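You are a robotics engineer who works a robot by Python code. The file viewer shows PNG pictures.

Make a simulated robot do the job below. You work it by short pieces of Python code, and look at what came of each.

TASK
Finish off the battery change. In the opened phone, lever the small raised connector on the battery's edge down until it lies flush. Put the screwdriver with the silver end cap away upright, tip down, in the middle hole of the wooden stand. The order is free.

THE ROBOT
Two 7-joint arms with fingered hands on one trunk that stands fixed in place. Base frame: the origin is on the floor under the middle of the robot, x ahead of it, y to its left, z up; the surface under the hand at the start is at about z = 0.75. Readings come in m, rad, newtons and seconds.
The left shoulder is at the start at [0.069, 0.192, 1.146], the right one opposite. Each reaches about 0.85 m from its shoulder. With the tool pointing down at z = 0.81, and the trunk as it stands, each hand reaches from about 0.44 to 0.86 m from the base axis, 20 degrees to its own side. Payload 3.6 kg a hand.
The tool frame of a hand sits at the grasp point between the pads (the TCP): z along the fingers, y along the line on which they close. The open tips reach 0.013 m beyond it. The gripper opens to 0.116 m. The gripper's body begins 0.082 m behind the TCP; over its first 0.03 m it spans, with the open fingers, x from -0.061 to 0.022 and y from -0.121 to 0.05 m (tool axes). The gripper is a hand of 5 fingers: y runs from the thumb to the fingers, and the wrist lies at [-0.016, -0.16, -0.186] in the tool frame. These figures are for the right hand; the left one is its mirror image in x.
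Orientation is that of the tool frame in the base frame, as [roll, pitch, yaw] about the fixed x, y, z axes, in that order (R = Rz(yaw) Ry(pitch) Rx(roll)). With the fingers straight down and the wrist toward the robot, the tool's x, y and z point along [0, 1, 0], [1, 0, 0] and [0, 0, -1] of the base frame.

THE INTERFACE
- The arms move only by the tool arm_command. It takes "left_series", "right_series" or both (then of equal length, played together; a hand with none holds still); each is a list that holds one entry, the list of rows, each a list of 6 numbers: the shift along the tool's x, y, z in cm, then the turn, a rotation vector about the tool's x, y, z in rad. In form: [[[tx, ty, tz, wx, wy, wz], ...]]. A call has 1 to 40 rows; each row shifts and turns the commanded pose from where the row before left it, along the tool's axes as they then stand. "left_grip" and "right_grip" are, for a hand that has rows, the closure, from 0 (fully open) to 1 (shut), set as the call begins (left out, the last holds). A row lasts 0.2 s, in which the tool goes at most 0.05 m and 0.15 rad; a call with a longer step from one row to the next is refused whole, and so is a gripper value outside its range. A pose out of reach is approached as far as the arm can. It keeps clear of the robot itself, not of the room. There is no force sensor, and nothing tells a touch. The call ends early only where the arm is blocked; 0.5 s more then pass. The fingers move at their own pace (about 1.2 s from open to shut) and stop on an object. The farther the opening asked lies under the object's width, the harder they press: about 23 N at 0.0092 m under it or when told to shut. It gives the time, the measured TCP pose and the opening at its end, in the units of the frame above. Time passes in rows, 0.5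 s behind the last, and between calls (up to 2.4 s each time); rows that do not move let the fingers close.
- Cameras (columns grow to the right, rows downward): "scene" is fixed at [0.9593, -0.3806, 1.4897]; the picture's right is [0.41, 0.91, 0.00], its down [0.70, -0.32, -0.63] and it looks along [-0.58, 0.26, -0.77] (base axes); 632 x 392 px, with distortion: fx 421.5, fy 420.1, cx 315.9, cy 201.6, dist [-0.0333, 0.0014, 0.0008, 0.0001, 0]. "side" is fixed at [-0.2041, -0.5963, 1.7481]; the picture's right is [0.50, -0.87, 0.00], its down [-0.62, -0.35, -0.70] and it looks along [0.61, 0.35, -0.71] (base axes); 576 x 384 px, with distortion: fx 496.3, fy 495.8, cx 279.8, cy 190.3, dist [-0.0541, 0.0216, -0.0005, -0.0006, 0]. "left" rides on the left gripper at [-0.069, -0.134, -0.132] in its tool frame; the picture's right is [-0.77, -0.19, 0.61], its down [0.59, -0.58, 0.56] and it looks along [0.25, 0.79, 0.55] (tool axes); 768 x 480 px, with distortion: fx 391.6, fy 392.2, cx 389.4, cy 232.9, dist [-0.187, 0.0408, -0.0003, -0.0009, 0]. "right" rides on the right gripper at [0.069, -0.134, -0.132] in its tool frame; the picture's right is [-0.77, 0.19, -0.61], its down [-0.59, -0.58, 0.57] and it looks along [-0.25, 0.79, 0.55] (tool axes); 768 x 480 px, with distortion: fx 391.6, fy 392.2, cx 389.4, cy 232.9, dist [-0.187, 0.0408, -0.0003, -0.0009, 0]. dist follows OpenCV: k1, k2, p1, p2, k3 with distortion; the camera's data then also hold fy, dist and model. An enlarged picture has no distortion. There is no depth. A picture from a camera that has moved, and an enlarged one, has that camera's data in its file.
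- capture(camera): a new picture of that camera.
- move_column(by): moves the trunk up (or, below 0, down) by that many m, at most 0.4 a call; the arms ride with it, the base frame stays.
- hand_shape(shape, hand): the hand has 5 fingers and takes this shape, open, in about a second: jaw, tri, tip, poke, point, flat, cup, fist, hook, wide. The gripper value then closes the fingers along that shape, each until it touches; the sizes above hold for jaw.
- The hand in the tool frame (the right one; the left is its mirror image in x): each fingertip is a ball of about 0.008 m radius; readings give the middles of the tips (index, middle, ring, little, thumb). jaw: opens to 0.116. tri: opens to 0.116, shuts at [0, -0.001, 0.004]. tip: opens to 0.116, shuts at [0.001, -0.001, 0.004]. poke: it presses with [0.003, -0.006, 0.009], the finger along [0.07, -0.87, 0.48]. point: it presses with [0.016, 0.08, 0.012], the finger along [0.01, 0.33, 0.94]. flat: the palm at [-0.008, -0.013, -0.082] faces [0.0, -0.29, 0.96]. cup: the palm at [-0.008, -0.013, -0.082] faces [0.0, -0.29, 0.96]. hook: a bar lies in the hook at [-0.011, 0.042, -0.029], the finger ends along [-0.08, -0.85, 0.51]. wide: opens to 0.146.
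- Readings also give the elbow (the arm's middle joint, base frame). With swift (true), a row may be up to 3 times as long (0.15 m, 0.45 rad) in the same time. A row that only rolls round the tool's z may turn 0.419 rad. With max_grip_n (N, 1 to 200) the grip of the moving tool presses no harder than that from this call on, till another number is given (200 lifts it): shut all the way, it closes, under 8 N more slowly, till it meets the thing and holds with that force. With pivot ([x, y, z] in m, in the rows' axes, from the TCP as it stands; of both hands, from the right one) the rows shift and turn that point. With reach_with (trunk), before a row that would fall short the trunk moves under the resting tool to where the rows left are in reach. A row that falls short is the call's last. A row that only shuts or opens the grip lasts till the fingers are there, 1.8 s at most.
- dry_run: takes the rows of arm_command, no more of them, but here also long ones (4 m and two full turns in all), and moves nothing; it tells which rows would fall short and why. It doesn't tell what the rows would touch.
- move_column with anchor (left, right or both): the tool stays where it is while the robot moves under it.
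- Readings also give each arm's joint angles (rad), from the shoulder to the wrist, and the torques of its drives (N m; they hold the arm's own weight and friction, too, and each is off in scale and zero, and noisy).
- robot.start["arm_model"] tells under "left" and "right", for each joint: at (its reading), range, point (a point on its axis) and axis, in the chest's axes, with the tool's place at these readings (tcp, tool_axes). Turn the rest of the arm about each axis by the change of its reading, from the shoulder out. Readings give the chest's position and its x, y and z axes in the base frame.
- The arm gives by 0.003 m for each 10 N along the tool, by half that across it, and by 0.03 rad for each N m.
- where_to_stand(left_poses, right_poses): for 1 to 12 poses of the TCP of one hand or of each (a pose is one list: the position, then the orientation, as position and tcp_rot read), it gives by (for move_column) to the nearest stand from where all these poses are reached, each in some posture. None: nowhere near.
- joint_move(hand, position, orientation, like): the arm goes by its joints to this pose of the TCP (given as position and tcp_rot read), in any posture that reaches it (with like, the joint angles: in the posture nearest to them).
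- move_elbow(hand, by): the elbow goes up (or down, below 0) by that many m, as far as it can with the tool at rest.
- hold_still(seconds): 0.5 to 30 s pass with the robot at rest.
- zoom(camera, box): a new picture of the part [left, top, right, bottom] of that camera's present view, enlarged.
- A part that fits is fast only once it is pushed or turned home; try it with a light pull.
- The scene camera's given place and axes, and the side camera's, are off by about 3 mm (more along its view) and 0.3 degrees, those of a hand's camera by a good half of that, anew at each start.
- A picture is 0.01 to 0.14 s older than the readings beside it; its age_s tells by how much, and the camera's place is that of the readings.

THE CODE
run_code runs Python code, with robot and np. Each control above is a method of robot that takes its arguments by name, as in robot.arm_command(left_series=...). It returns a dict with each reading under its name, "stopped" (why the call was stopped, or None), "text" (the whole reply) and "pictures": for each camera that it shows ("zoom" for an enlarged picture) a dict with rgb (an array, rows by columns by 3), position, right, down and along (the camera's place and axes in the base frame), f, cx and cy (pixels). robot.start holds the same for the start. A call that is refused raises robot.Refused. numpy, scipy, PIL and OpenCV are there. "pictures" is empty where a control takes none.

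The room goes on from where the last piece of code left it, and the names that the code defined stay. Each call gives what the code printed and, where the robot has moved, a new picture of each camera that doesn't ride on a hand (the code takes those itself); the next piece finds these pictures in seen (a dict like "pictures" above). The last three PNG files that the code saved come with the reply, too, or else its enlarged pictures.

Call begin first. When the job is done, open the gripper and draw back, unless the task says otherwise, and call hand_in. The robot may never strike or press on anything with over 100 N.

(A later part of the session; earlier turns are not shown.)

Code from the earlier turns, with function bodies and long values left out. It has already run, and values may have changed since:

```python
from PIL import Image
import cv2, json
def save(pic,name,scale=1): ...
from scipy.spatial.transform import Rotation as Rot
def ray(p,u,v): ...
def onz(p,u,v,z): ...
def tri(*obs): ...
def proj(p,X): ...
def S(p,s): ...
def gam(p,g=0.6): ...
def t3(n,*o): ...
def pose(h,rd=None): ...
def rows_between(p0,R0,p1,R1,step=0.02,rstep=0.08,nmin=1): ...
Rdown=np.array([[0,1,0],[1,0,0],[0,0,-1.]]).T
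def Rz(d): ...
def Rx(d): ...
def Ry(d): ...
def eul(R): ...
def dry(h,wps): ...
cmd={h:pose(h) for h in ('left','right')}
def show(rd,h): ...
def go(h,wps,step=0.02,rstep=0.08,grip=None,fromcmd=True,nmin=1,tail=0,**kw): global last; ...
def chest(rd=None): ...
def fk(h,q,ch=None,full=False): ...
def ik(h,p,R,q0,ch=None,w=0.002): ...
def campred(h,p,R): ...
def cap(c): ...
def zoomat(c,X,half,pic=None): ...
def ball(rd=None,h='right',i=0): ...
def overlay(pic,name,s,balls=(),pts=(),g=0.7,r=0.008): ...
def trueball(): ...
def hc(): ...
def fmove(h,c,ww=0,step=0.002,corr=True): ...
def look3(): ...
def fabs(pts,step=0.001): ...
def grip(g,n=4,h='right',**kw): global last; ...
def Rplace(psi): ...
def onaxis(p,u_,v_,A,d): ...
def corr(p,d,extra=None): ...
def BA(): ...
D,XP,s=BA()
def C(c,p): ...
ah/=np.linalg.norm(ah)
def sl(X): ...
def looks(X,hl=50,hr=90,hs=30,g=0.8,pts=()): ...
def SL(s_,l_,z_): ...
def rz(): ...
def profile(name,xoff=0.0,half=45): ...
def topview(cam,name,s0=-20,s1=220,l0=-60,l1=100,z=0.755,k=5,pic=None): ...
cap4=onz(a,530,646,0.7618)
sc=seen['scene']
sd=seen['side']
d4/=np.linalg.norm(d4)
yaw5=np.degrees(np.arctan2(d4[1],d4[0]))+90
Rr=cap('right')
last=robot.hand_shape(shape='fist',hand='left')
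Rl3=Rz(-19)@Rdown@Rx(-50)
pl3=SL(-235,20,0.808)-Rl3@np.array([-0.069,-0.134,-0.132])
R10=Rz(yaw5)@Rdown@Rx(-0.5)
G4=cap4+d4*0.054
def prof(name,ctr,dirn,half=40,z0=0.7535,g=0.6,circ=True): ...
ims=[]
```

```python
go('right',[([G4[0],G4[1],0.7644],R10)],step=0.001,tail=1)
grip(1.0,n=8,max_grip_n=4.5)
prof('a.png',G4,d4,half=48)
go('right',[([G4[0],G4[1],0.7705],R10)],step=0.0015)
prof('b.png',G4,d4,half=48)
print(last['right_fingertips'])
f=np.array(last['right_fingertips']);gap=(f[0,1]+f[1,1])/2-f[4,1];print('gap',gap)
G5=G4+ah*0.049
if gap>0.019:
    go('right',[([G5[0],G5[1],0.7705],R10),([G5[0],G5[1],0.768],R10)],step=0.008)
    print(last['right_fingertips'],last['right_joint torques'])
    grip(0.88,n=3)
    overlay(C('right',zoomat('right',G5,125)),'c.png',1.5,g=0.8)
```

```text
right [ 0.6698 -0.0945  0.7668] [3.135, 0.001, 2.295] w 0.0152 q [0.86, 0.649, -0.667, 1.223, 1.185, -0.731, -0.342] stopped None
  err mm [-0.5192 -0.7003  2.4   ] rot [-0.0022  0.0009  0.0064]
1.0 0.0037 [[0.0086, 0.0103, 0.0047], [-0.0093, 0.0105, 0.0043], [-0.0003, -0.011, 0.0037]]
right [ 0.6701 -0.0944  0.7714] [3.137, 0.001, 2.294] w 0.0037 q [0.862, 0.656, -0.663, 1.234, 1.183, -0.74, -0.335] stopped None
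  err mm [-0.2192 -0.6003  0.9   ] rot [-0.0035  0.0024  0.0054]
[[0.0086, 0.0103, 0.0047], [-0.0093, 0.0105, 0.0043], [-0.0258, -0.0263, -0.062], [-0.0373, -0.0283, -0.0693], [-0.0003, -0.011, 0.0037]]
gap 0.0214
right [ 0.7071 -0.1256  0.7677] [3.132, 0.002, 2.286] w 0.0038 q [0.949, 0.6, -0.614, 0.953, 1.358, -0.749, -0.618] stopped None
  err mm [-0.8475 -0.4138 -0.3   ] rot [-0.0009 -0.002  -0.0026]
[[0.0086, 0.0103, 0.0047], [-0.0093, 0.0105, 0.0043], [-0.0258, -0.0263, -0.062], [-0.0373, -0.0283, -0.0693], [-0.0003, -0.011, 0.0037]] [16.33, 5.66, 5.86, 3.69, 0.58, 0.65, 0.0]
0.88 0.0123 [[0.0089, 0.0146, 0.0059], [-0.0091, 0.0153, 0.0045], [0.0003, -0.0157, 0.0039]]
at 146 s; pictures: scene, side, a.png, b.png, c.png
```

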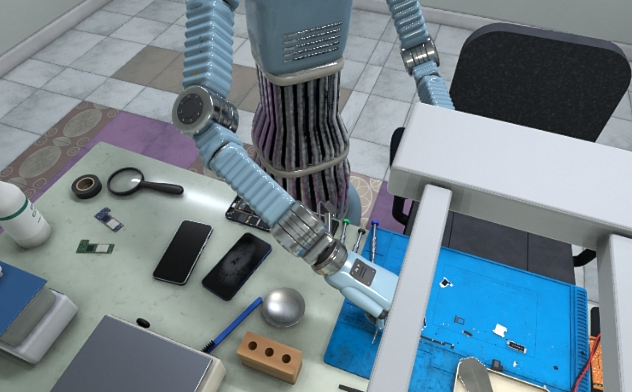

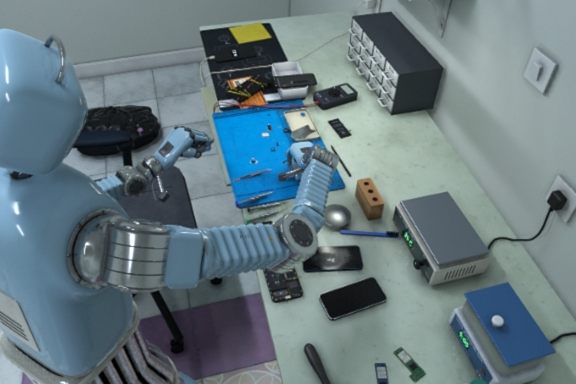

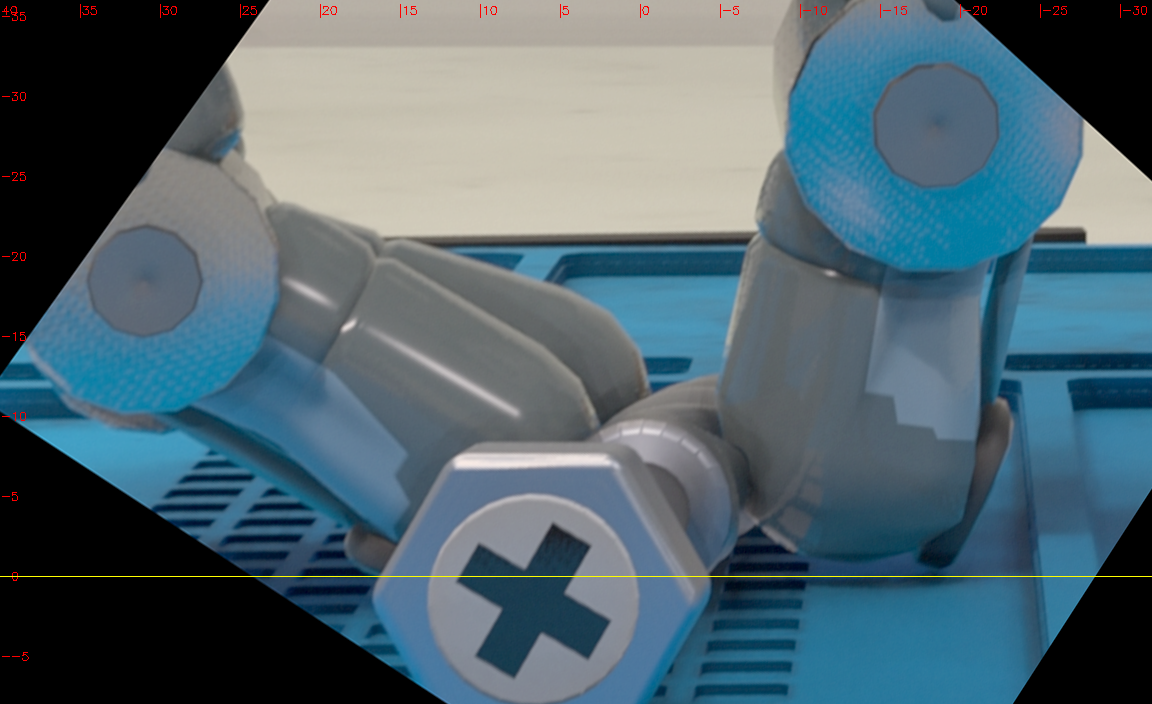

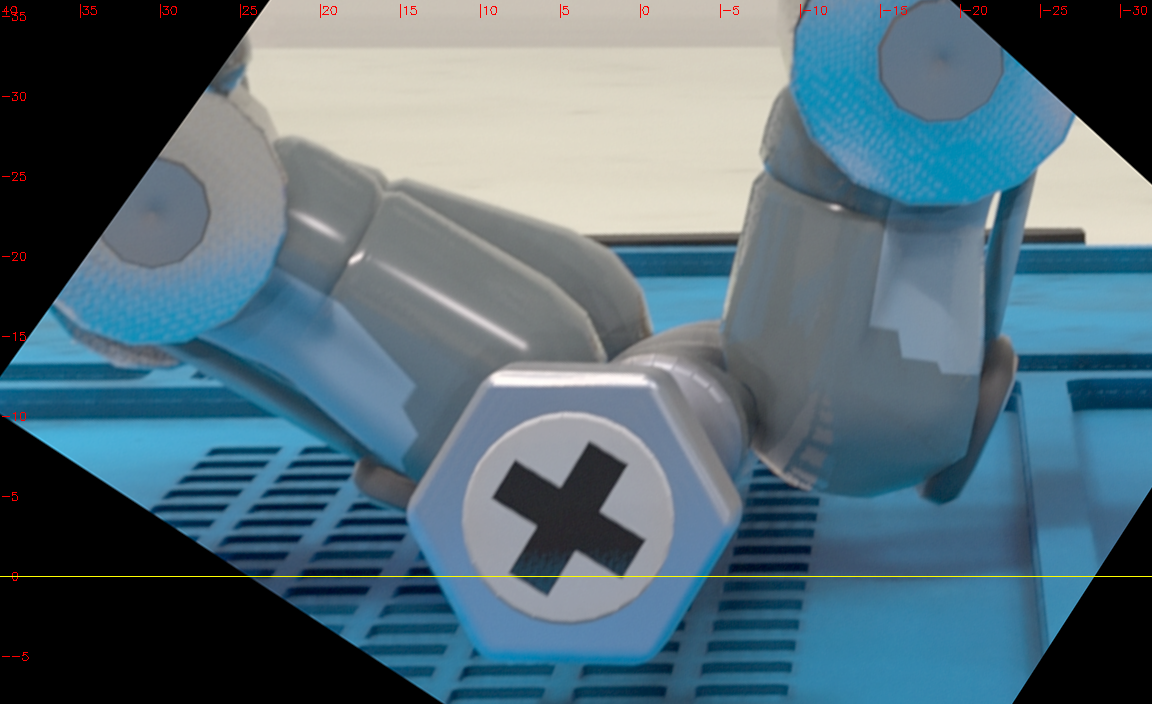

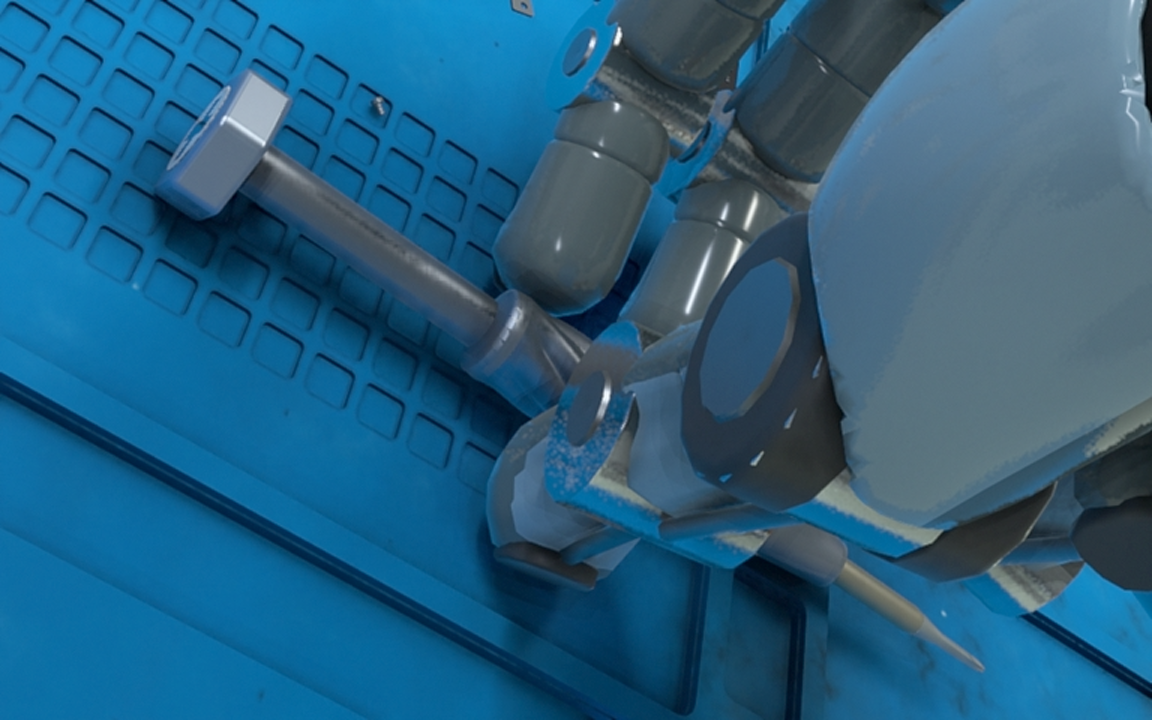

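```python
G6=G5-d4*0.001
go('right',[([G6[0],G6[1],0.7665],R10),([G6[0],G6[1],0.7645],R10)],step=0.001,tail=2)
print(last['right_joint torques'])
prof('a.png',G6,d4,half=44)
overlay(C('right',zoomat('right',G6,125)),'b.png',1.5,g=0.8);
```

```text
right [ 0.706  -0.1244  0.7666] [3.137, 0.003, 2.29] w 0.0134 q [0.949, 0.597, -0.614, 0.948, 1.358, -0.749, -0.62] stopped None
  err mm [-1.2898  0.0329  2.1   ] rot [-0.005   0.0011  0.0014]
[14.89, 5.58, 4.97, 3.96, 0.53, 0.72, 0.11]
at 148 s; pictures: scene, side, a.png, b.png
```

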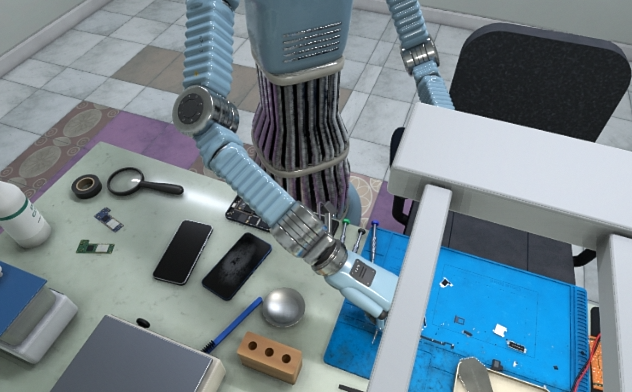

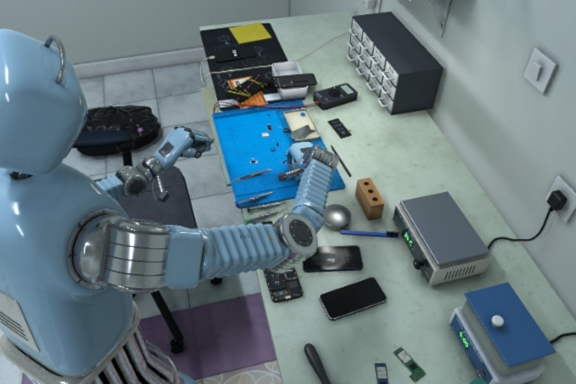

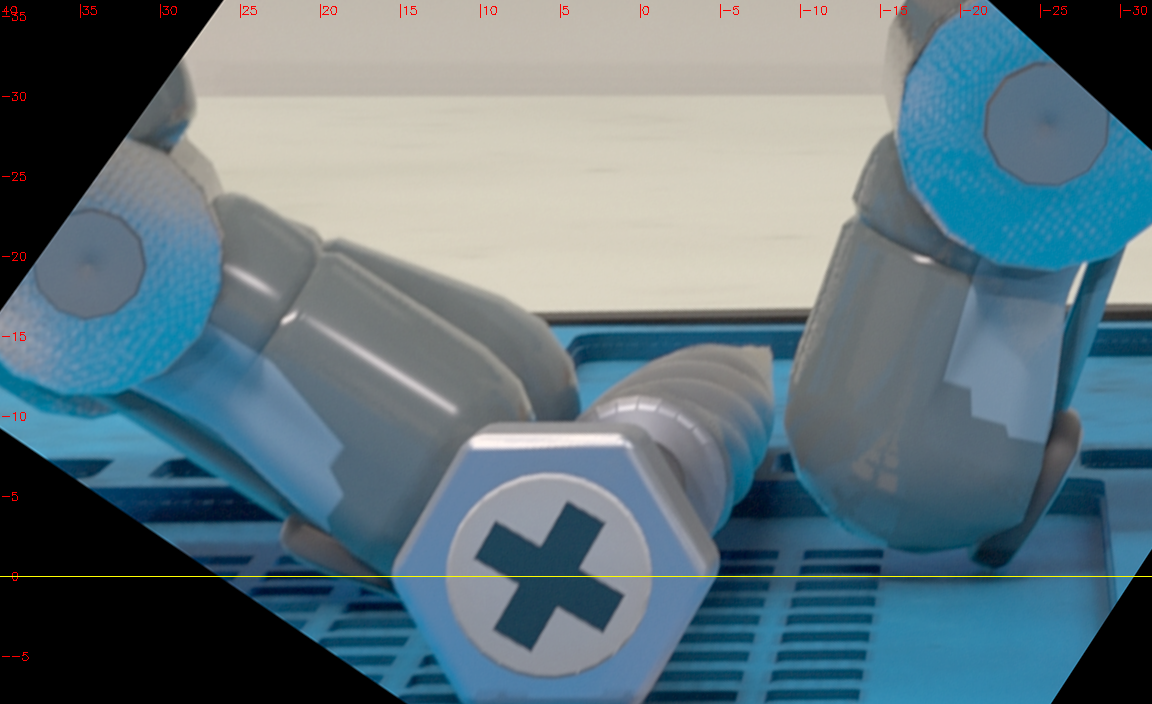

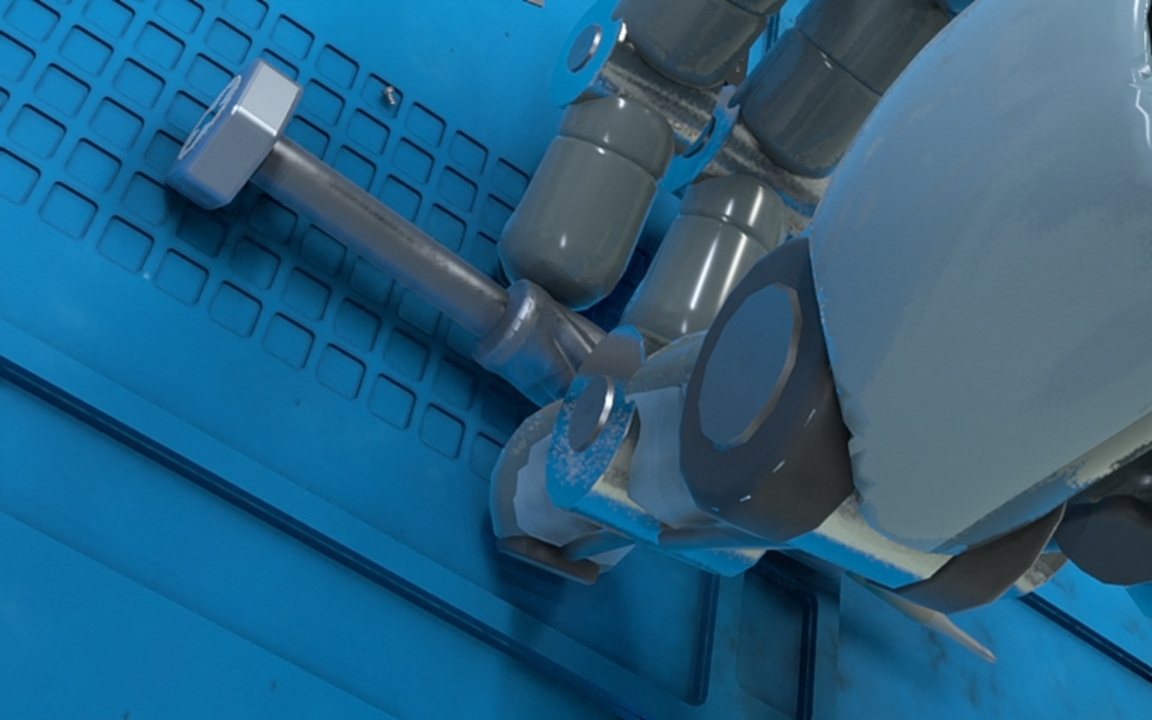

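```python
def track(k0,k1,uv,h=22,w=60):
    g0=cv2.cvtColor(k0['rgb'],cv2.COLOR_RGB2BGR)[:,:,2].astype(np.float32);g1=cv2.cvtColor(k1['rgb'],cv2.COLOR_RGB2BGR)[:,:,2].astype(np.float32)
    u_,v_=int(uv[0]),int(uv[1]);T=g0[v_-h:v_+h,u_-h:u_+h]
    x0,y0=max(0,u_-w),max(0,v_-w);M=cv2.matchTemplate(g1[y0:v_+w,x0:u_+w],T,cv2.TM_CCOEFF_NORMED)
    _,mx,_,(i,j)=cv2.minMaxLoc(M)
    def sub(a,b,c): return 0.5*(a-c)/(a-2*b+c)
    try: di=sub(M[j,i-1],M[j,i],M[j,i+1]);dj=sub(M[j-1,i],M[j,i],M[j+1,i])
    except Exception: di=dj=0
    return np.array([x0+i+di+h-u_,y0+j+dj+h-v_]).round(1),round(mx,2)
grip(1.0,n=7,max_grip_n=4.5)
go('right',[([G6[0],G6[1],0.7705],R10)],step=0.0015)
k0=rz();save(k0,'a.png',1.5);t0=last['clock']
pL=cap('left');uu,vv=proj(C('left',pL),G6+[0,0,0.008]);LB=[int(uu-40),int(vv-22),int(uu+40),int(vv+28)]
def lz(): return robot.zoom(camera='left',box=LB)['pictures']['zoom']
l0=lz();cu=proj(C('left',l0),G6-d4*0.053+[0,0,0.004]);print(cu)
for i in range(10):
    last=robot.hold_still(seconds=3);k1=rz();l1=lz()
    f=np.array(last['right_fingertips']);gap=(f[0,1]+f[1,1])/2-f[4,1]
    print(round(last['clock']-t0,1),'cap',track(k0,k1,(228,92),30),'shoulder',track(k0,k1,(400,220),18),'left cap',track(l0,l1,cu,45,90),'gap',round(gap,4),last['right_width'])
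    if gap<0.018: break
save(k1,'b.png',1.5);prof('c.png',G6,d4,half=44);
```

```text
1.0 0.0054 [[0.0089, 0.0069, 0.0057], [-0.0104, 0.0077, 0.005], [-0.0001, -0.0156, 0.0027]]
right [ 0.7065 -0.1247  0.7706] [3.135, 0.002, 2.291] w 0.0057 q [0.946, 0.607, -0.616, 0.974, 1.347, -0.754, -0.595] stopped None
  err mm [-0.7898 -0.2671  0.1   ] rot [-0.0029  0.0003  0.0024]
[367.2143 354.6122]
3.0 cap (array([-1. ,  1.3], dtype=float32), 0.99) shoulder (array([-0.2,  1. ], dtype=float32), 0.99) left cap (array([-5.3, -3.7], dtype=float32), 0.98) gap 0.0228 0.0057
6.0 cap (array([-0.9,  1.3], dtype=float32), 0.99) shoulder (array([-0.2,  1. ], dtype=float32), 0.99) left cap (array([-4.9, -3.9], dtype=float32), 0.98) gap 0.0228 0.0057
9.0 cap (array([-1. ,  1.3], dtype=float32), 0.99) shoulder (array([-0.2,  1. ], dtype=float32), 0.99) left cap (array([-5.1, -3.6], dtype=float32), 0.98) gap 0.0228 0.0057
12.0 cap (array([-1. ,  1.3], dtype=float32), 0.99) shoulder (array([-0.2,  1. ], dtype=float32), 0.99) left cap (array([-5.1, -3.8], dtype=float32), 0.98) gap 0.0228 0.0057
15.0 cap (array([-1. ,  1.3], dtype=float32), 0.99) shoulder (array([-0.2,  1. ], dtype=float32), 0.99) left cap (array([-4.9, -3.7], dtype=float32), 0.98) gap 0.0228 0.0057
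18.0 cap (array([-1. ,  1.3], dtype=float32), 0.99) shoulder (array([-0.2,  1. ], dtype=float32), 0.99) left cap (array([-5. , -3.8], dtype=float32), 0.98) gap 0.0228 0.0057
21.0 cap (array([-1. ,  1.3], dtype=float32), 0.99) shoulder (array([-0.2,  1. ], dtype=float32), 0.99) left cap (array([-5. , -3.7], dtype=float32), 0.98) gap 0.0228 0.0057
24.0 cap (array([-0.9,  1.3], dtype=float32), 0.99) shoulder (array([-0.2,  1. ], dtype=float32), 0.99) left cap (array([-5. , -3.9], dtype=float32), 0.99) gap 0.0228 0.0057
27.0 cap (array([-1. ,  1.3], dtype=float32), 0.99) shoulder (array([-0.2,  1. ], dtype=float32), 0.99) left cap (array([-5.3, -3.6], dtype=float32), 0.98) gap 0.0228 0.0057
30.0 cap (array([-1. ,  1.3], dtype=float32), 0.99) shoulder (array([-0.2,  1. ], dtype=float32), 0.99) left cap (array([-5.2, -3.5], dtype=float32), 0.98) gap 0.0228 0.0057
at 181 s; pictures: scene, side, a.png, b.png, c.png
```

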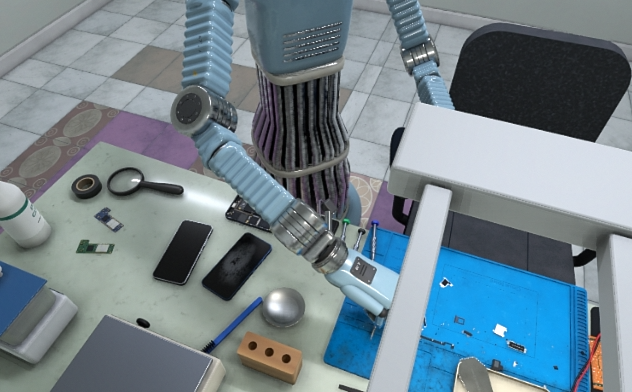

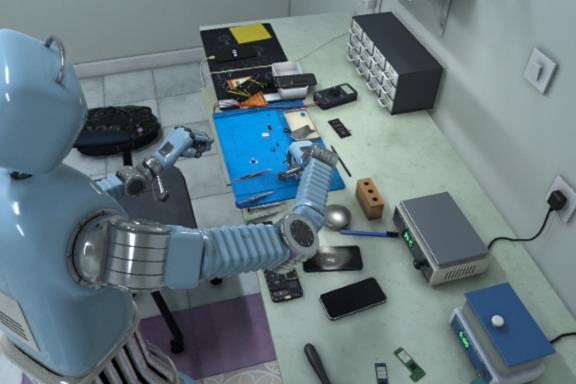

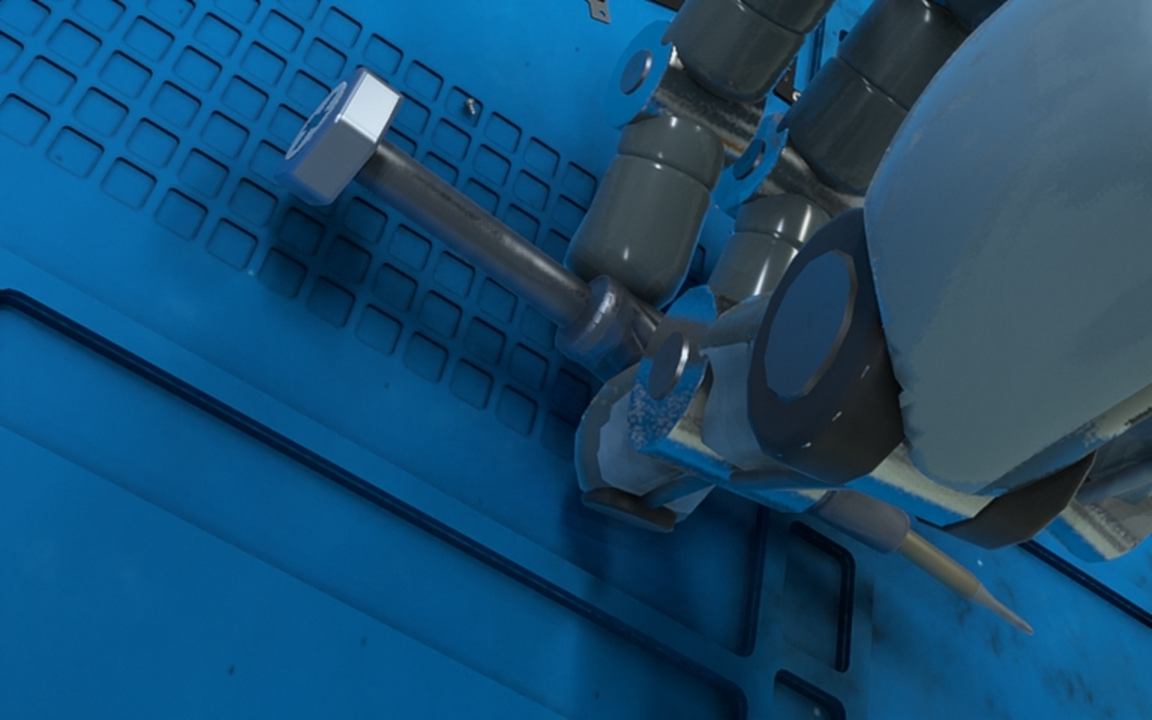

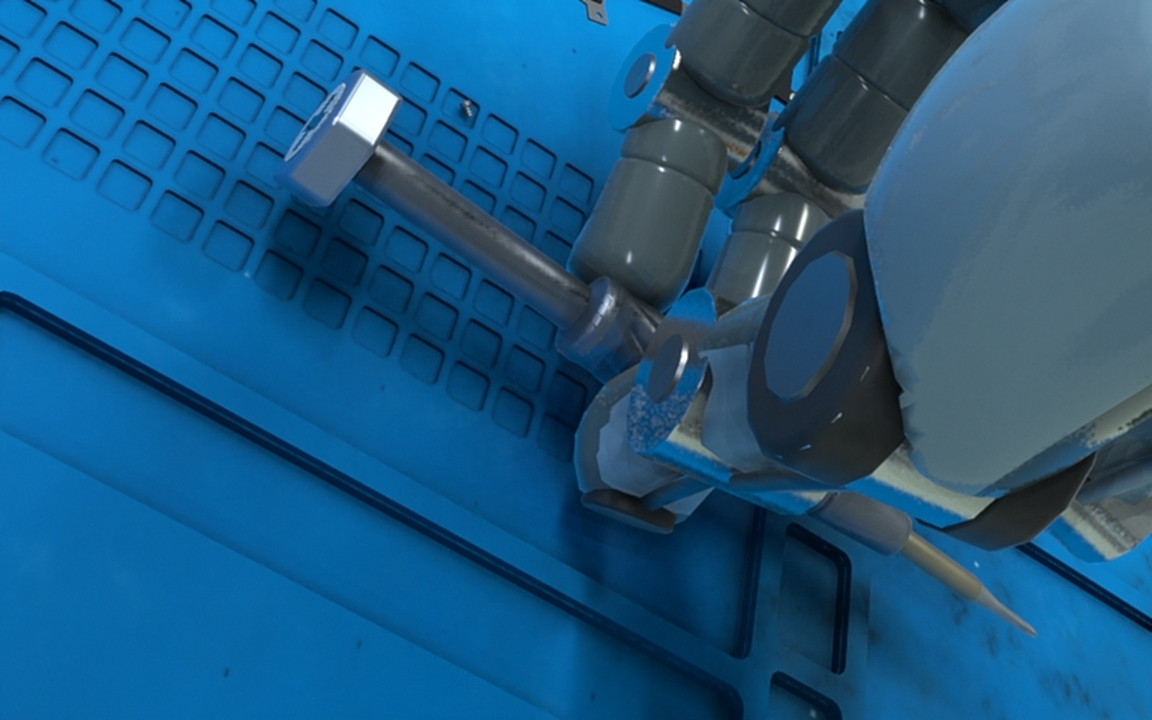

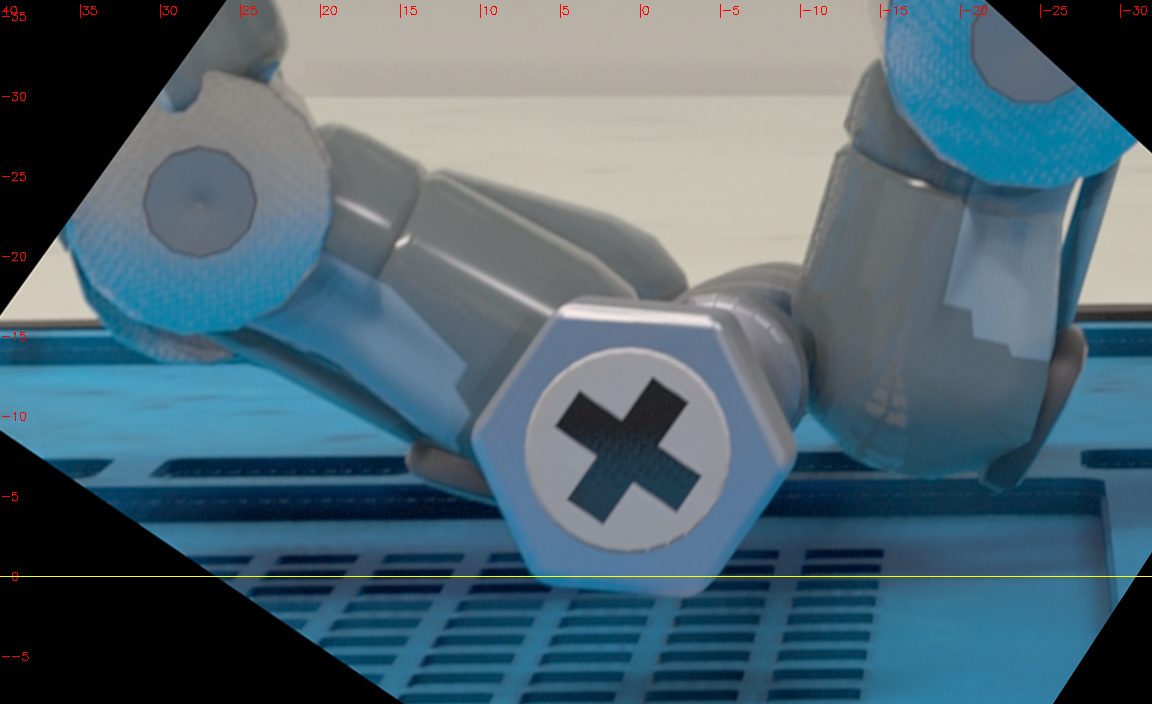

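```python
hole=XP['holeM']
Rl4=Rz(-50)@Rdown@Rx(-42);pl4=np.array([0.60,0.045,0.87])
print(proj(campred('left',pl4,Rl4),hole),campred('left',pl4,Rl4)['position'])
q,e,mg=ik('left',pl4,Rl4,last['left_joint angles']);print(q,e,mg,fk('left',q,full=True)[2][3])
print(dry('left',[(cmd['left'][0]+[0,0,0.03],Rl3),(pl4,Rl4)])[:100])
from scipy.spatial.transform import Slerp
Rpl=Rplace(12)
def path(ps):
    sp=Slerp([0,1],Rot.from_matrix([R10,Rpl]));n=len(ps)
    return [(np.array(p),sp(i/(n-1)).as_matrix()) for i,p in enumerate(ps)]
WP=path([[0.69,-0.135,0.83],[0.68,-0.17,0.87],[0.68,-0.21,0.90],[0.69,-0.26,0.915],[0.70,-0.31,0.915]])
print(np.linalg.norm(Rot.from_matrix(R10.T@Rpl).as_rotvec()))
q=last['right_joint angles']
for p,R in WP:
    q,e,mg=ik('right',p,R,q);pts=fk('right',q,full=True)[2]
    print(p,'z',R[:,2],'tip',p+R@[-0.066,0,0.005],'cam',p+R@[0.069,-0.134,-0.132],'wr',pts[5],'el',pts[3],round(e,4),round(mg,2))
print(dry('right',WP+[([hole[0],hole[1],0.9],Rpl),([hole[0],hole[1],0.835],Rpl)])[:500])
```

```text
[589.6525 208.0498] [0.4261 0.146  0.8785]
[ 0.7095  0.9436 -0.962   1.6043  0.6112  0.3027  0.4267] 4.872409609395176e-05 0.9089855686440287 [0.2373 0.4084 0.9934]
every row is in reach
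left fingertips at the last pose, as now bent (base frame): [[0.564, 0.083, 0.
2.4031833041983406
[ 0.69  -0.135  0.83 ] z [ 0.0066  0.0057 -1.    ] tip [ 0.7334 -0.1847  0.825 ] cam [ 0.5428 -0.1719  0.9608] wr [ 0.5789 -0.2537  1.0149] el [ 0.305  -0.3472  1.0087] 0.0 1.14
[ 0.68 -0.17  0.87] z [ 0.224   0.3823 -0.8965] tip [ 0.704  -0.2269  0.8462] cam [ 0.5045 -0.1919  0.964 ] wr [ 0.4981 -0.2951  0.9791] el [ 0.2209 -0.3659  0.9355] 0.0 0.98
[ 0.68 -0.21  0.9 ] z [ 0.5283  0.5707 -0.6287] tip [ 0.6879 -0.258   0.8551] cam [ 0.4915 -0.1941  0.966 ] wr [ 0.4475 -0.2834  0.9344] el [ 0.1684 -0.2686  0.8591] 0.0 0.67
[ 0.69  -0.26   0.915] z [ 0.8129  0.5049 -0.2903] tip [ 0.6907 -0.2861  0.8542] cam [ 0.5085 -0.1967  0.9716] wr [ 0.4448 -0.2417  0.9022] el [ 0.1793 -0.1351  0.8582] 0.0 0.21
[ 0.7   -0.31   0.915] z [0.9781 0.2079 0.    ] tip [ 0.7049 -0.309   0.849 ] cam [ 0.543  -0.2064  0.984 ] wr [ 0.4847 -0.192   0.8983] el [ 0.224  -0.0663  0.9037] 0.0004 0.0
every row is in reach
right fingertips at the last pose, as now bent (base frame): [[0.709, -0.352, 0.844], [0.71, -0.352, 0.826], [0.639, -0.333, 0.809], [0.631, -0.334, 0.798], [0.704, -0.33, 0.835]]
at 181 s; pictures: scene, side
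```

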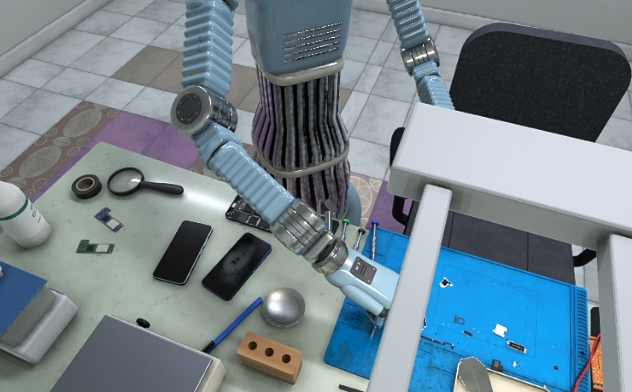

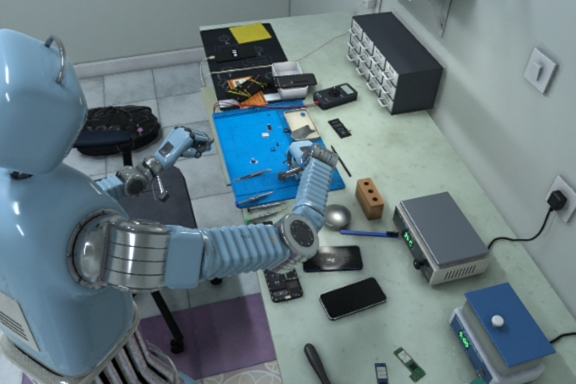

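```python
for yaw,p in ((-28,[0.615,0.085,0.855]),(-38,[0.60,0.035,0.865])):
    Rl4=Rz(yaw)@Rdown@Rx(-44)
    go('left',[(p,Rl4)],step=0.012);print(last['left_elbow'])
    if last['left_elbow'][1]>0.325: break
L=cap('left');print(proj(L,hole));save(L,'a.png')
k1=rz();print(track(k0,k1,(228,92),30),last['right_fingertips'])
```

```text
left [0.6145 0.0865 0.8556] [2.373, -0.003, 1.086] w 0.0 q [0.283, 0.525, -0.367, 1.726, 0.665, -0.054, -0.122] stopped None
  err mm [-0.5  1.5  0.6] rot [ 0.0023 -0.002   0.0039]
[0.1426, 0.3346, 0.8737]
[717.3094 117.739 ]
(array([-0.9,  1.3], dtype=float32), 0.99) [[0.0088, 0.0076, 0.0045], [-0.0096, 0.0068, 0.005], [-0.0256, -0.0255, -0.061], [-0.0369, -0.0268, -0.0692], [-0.0001, -0.0156, 0.0027]]
at 183 s; pictures: scene, side, a.png
```

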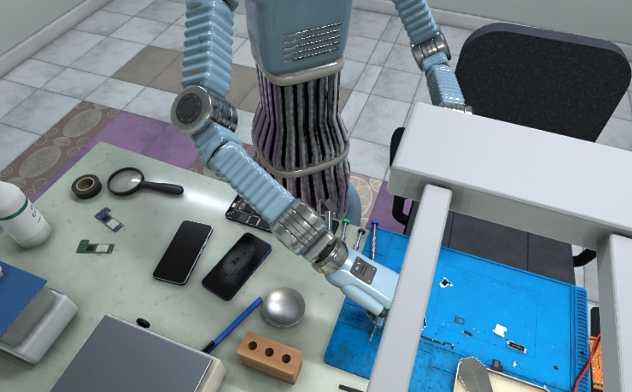

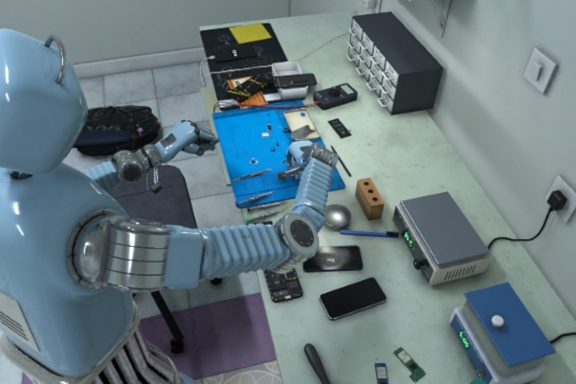

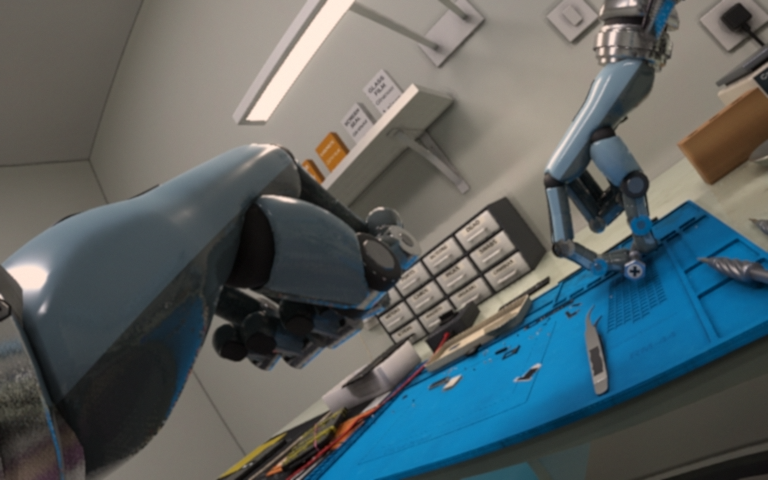

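```python
Rl4=Rz(-37)@Rdown@Rx(-44)
go('left',[([0.585,0.01,0.875],Rl4)],step=0.012);print(last['left_elbow'])
def held():
    k1=rz();f=np.array(last['right_fingertips']);gap=(f[0,1]+f[1,1])/2-f[4,1]
    print('cap',track(k0,k1,(228,92),24),'shoulder',track(k0,k1,(400,220),18),'gap',round(gap,4));return k1
sp=Slerp([0,1],Rot.from_matrix([R10,Rpl]))
go('right',[([G6[0],G6[1],0.79],R10)],step=0.005);held()
go('right',[([0.69,-0.135,0.835],sp(0.25).as_matrix())],step=0.008,rstep=0.06)
k1=held();save(k1,'a.png',1.3);print(last['right_elbow'])
save(cap('left'),'b.png')
```

```text
left [0.5863 0.0121 0.8751] [2.375, 0.003, 0.929] w 0.0 q [0.337, 0.517, -0.469, 1.808, 0.672, -0.122, -0.11] stopped None
  err mm [1.3 2.1 0.1] rot [-0.0016  0.0029  0.004 ]
[0.1563, 0.3246, 0.8776]
right [ 0.7062 -0.1256  0.7915] [3.135, 0.002, 2.291] w 0.0057 q [0.956, 0.637, -0.614, 1.03, 1.328, -0.784, -0.538] stopped None
  err mm [-1.0898 -1.1671  1.5   ] rot [-0.0029  0.0003  0.0024]
cap (array([-1. ,  1.3], dtype=float32), 0.99) shoulder (array([-0.1,  1.1], dtype=float32), 0.98) gap 0.0228
right [ 0.6897 -0.1351  0.8368] [2.783, -0.295, 1.95] w 0.0057 q [0.606, 0.668, -0.393, 1.45, 0.97, -0.464, 0.117] stopped None
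  err mm [-0.3 -0.1  1.8] rot [-0.0011 -0.0042  0.0066]
cap (array([-0.9,  1. ], dtype=float32), 0.97) shoulder (array([-4.1,  5.7], dtype=float32), 0.89) gap 0.0228
[0.2327, -0.3568, 0.9371]
at 188 s; pictures: scene, side, a.png, b.png
```

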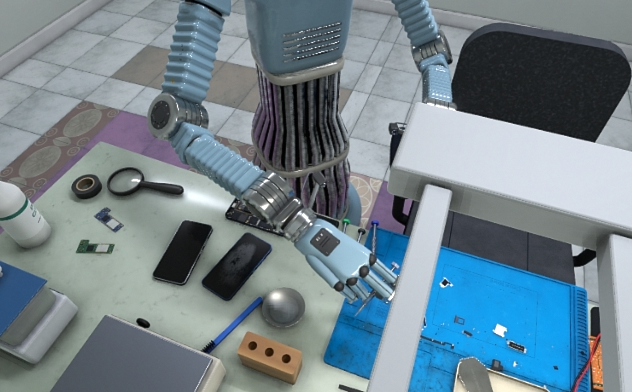

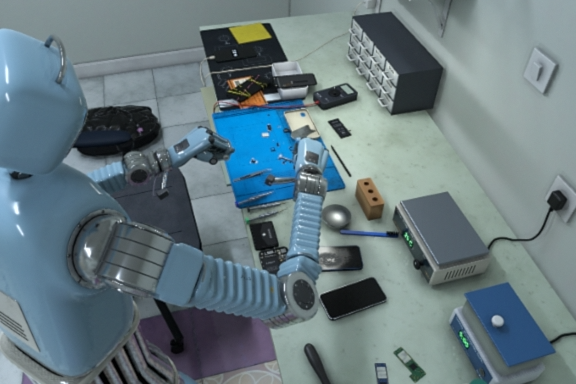

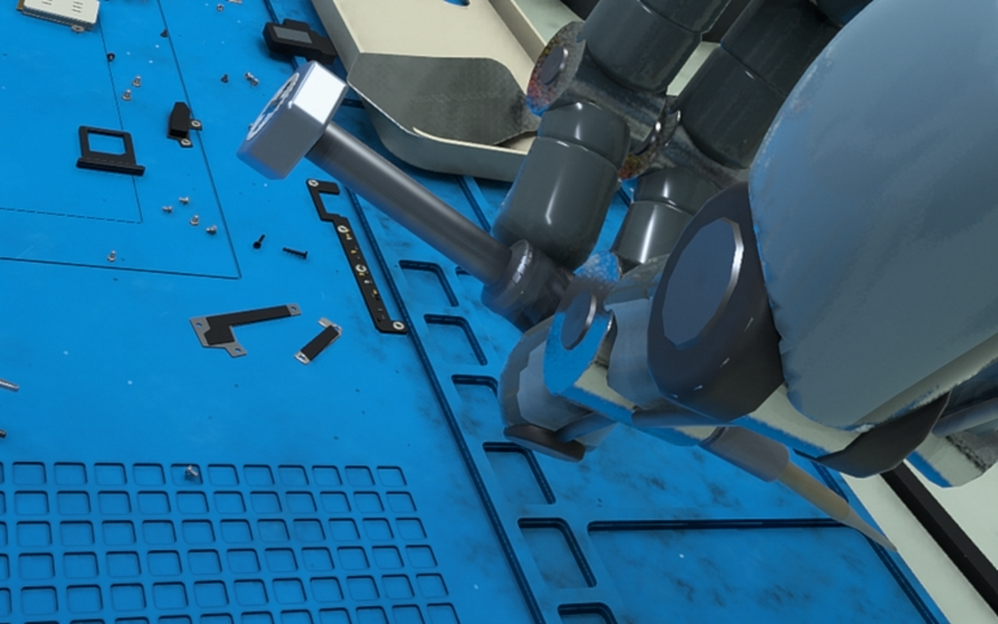

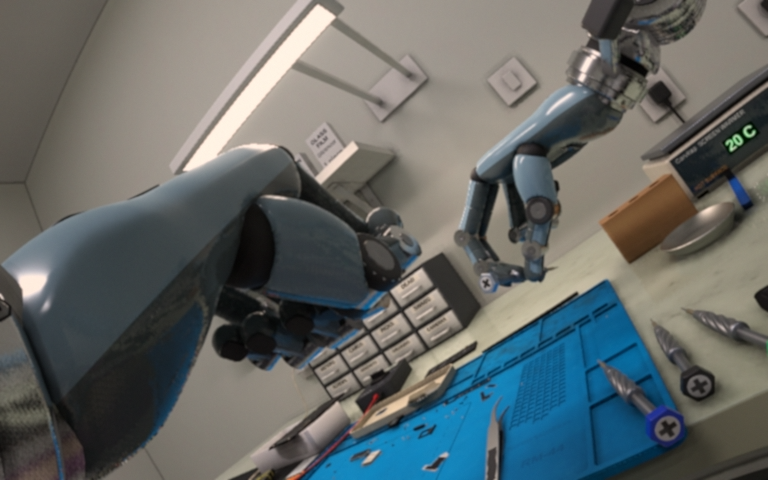

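```python
W2=[([0.69,-0.19,0.865],sp(0.5).as_matrix()),([0.695,-0.255,0.895],sp(0.75).as_matrix()),([0.70,-0.325,0.905],Rpl)]
t=dry('right',W2);print(t[:200])
if t.startswith('every'):
    for wp in W2:
        go('right',[wp],step=0.008,rstep=0.06);k1=held();print(last['right_elbow'],last['chest position'])
        f=np.array(last['right_fingertips'])
        if last['stopped'] or (f[0,1]+f[1,1])/2-f[4,1]<0.019: break
p,R=pose('right')
V=looks(p+[0,0,-0.04],70,150,45,pts=[hole])
```

```text
every row is in reach
right fingertips at the last pose, as now bent (base frame): [[0.704, -0.331, 0.913], [0.704, -0.331, 0.895], [0.634, -0.312, 0.878], [0.626, -0.313, 0.867], [0.698, -0.309, 0.90
right [ 0.6893 -0.1911  0.8656] [2.515, -0.683, 1.676] w 0.0057 q [0.368, 0.311, 0.024, 1.56, 0.609, -0.319, 0.394] stopped None
  err mm [-0.7 -1.1  0.6] rot [-0.0016 -0.0024  0.0006]
cap (array([36, 36]), 0.63) shoulder (array([-4.3,  0.9], dtype=float32), 0.85) gap 0.0228
[0.169, -0.278, 0.863] [0.0373, 0.0002, 1.1466]
right [ 0.6947 -0.2545  0.8957] [2.288, -1.11, 1.466] w 0.0057 q [0.421, -0.117, 0.426, 1.564, 0.342, -0.175, 0.572] stopped None
  err mm [-0.3  0.5  0.7] rot [-0.0086 -0.003   0.0053]
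cap (array([ 34.8, -17.9], dtype=float32), 0.6) shoulder (array([-6.1, -0.2], dtype=float32), 0.7) gap 0.0228
[0.1725, -0.158, 0.8523] [0.0373, 0.0005, 1.1463]
right [ 0.6991 -0.3247  0.9073] [1.622, -1.562, 1.732] w 0.0057 q [0.461, 0.164, 0.023, 1.443, -1.199, -0.737, 2.855] stopped None
  err mm [-0.9  0.3  2.3] rot [-0.0087 -0.0014  0.003 ]
cap (array([29.7, 13.9], dtype=float32), 0.78) shoulder (array([-26.4, -37.5], dtype=float32), 0.58) gap 0.0228
[0.1934, -0.2289, 0.862] [0.0372, 0.0003, 1.1466]
at 197 s; pictures: scene, side, a.png, b.png, c.png
```

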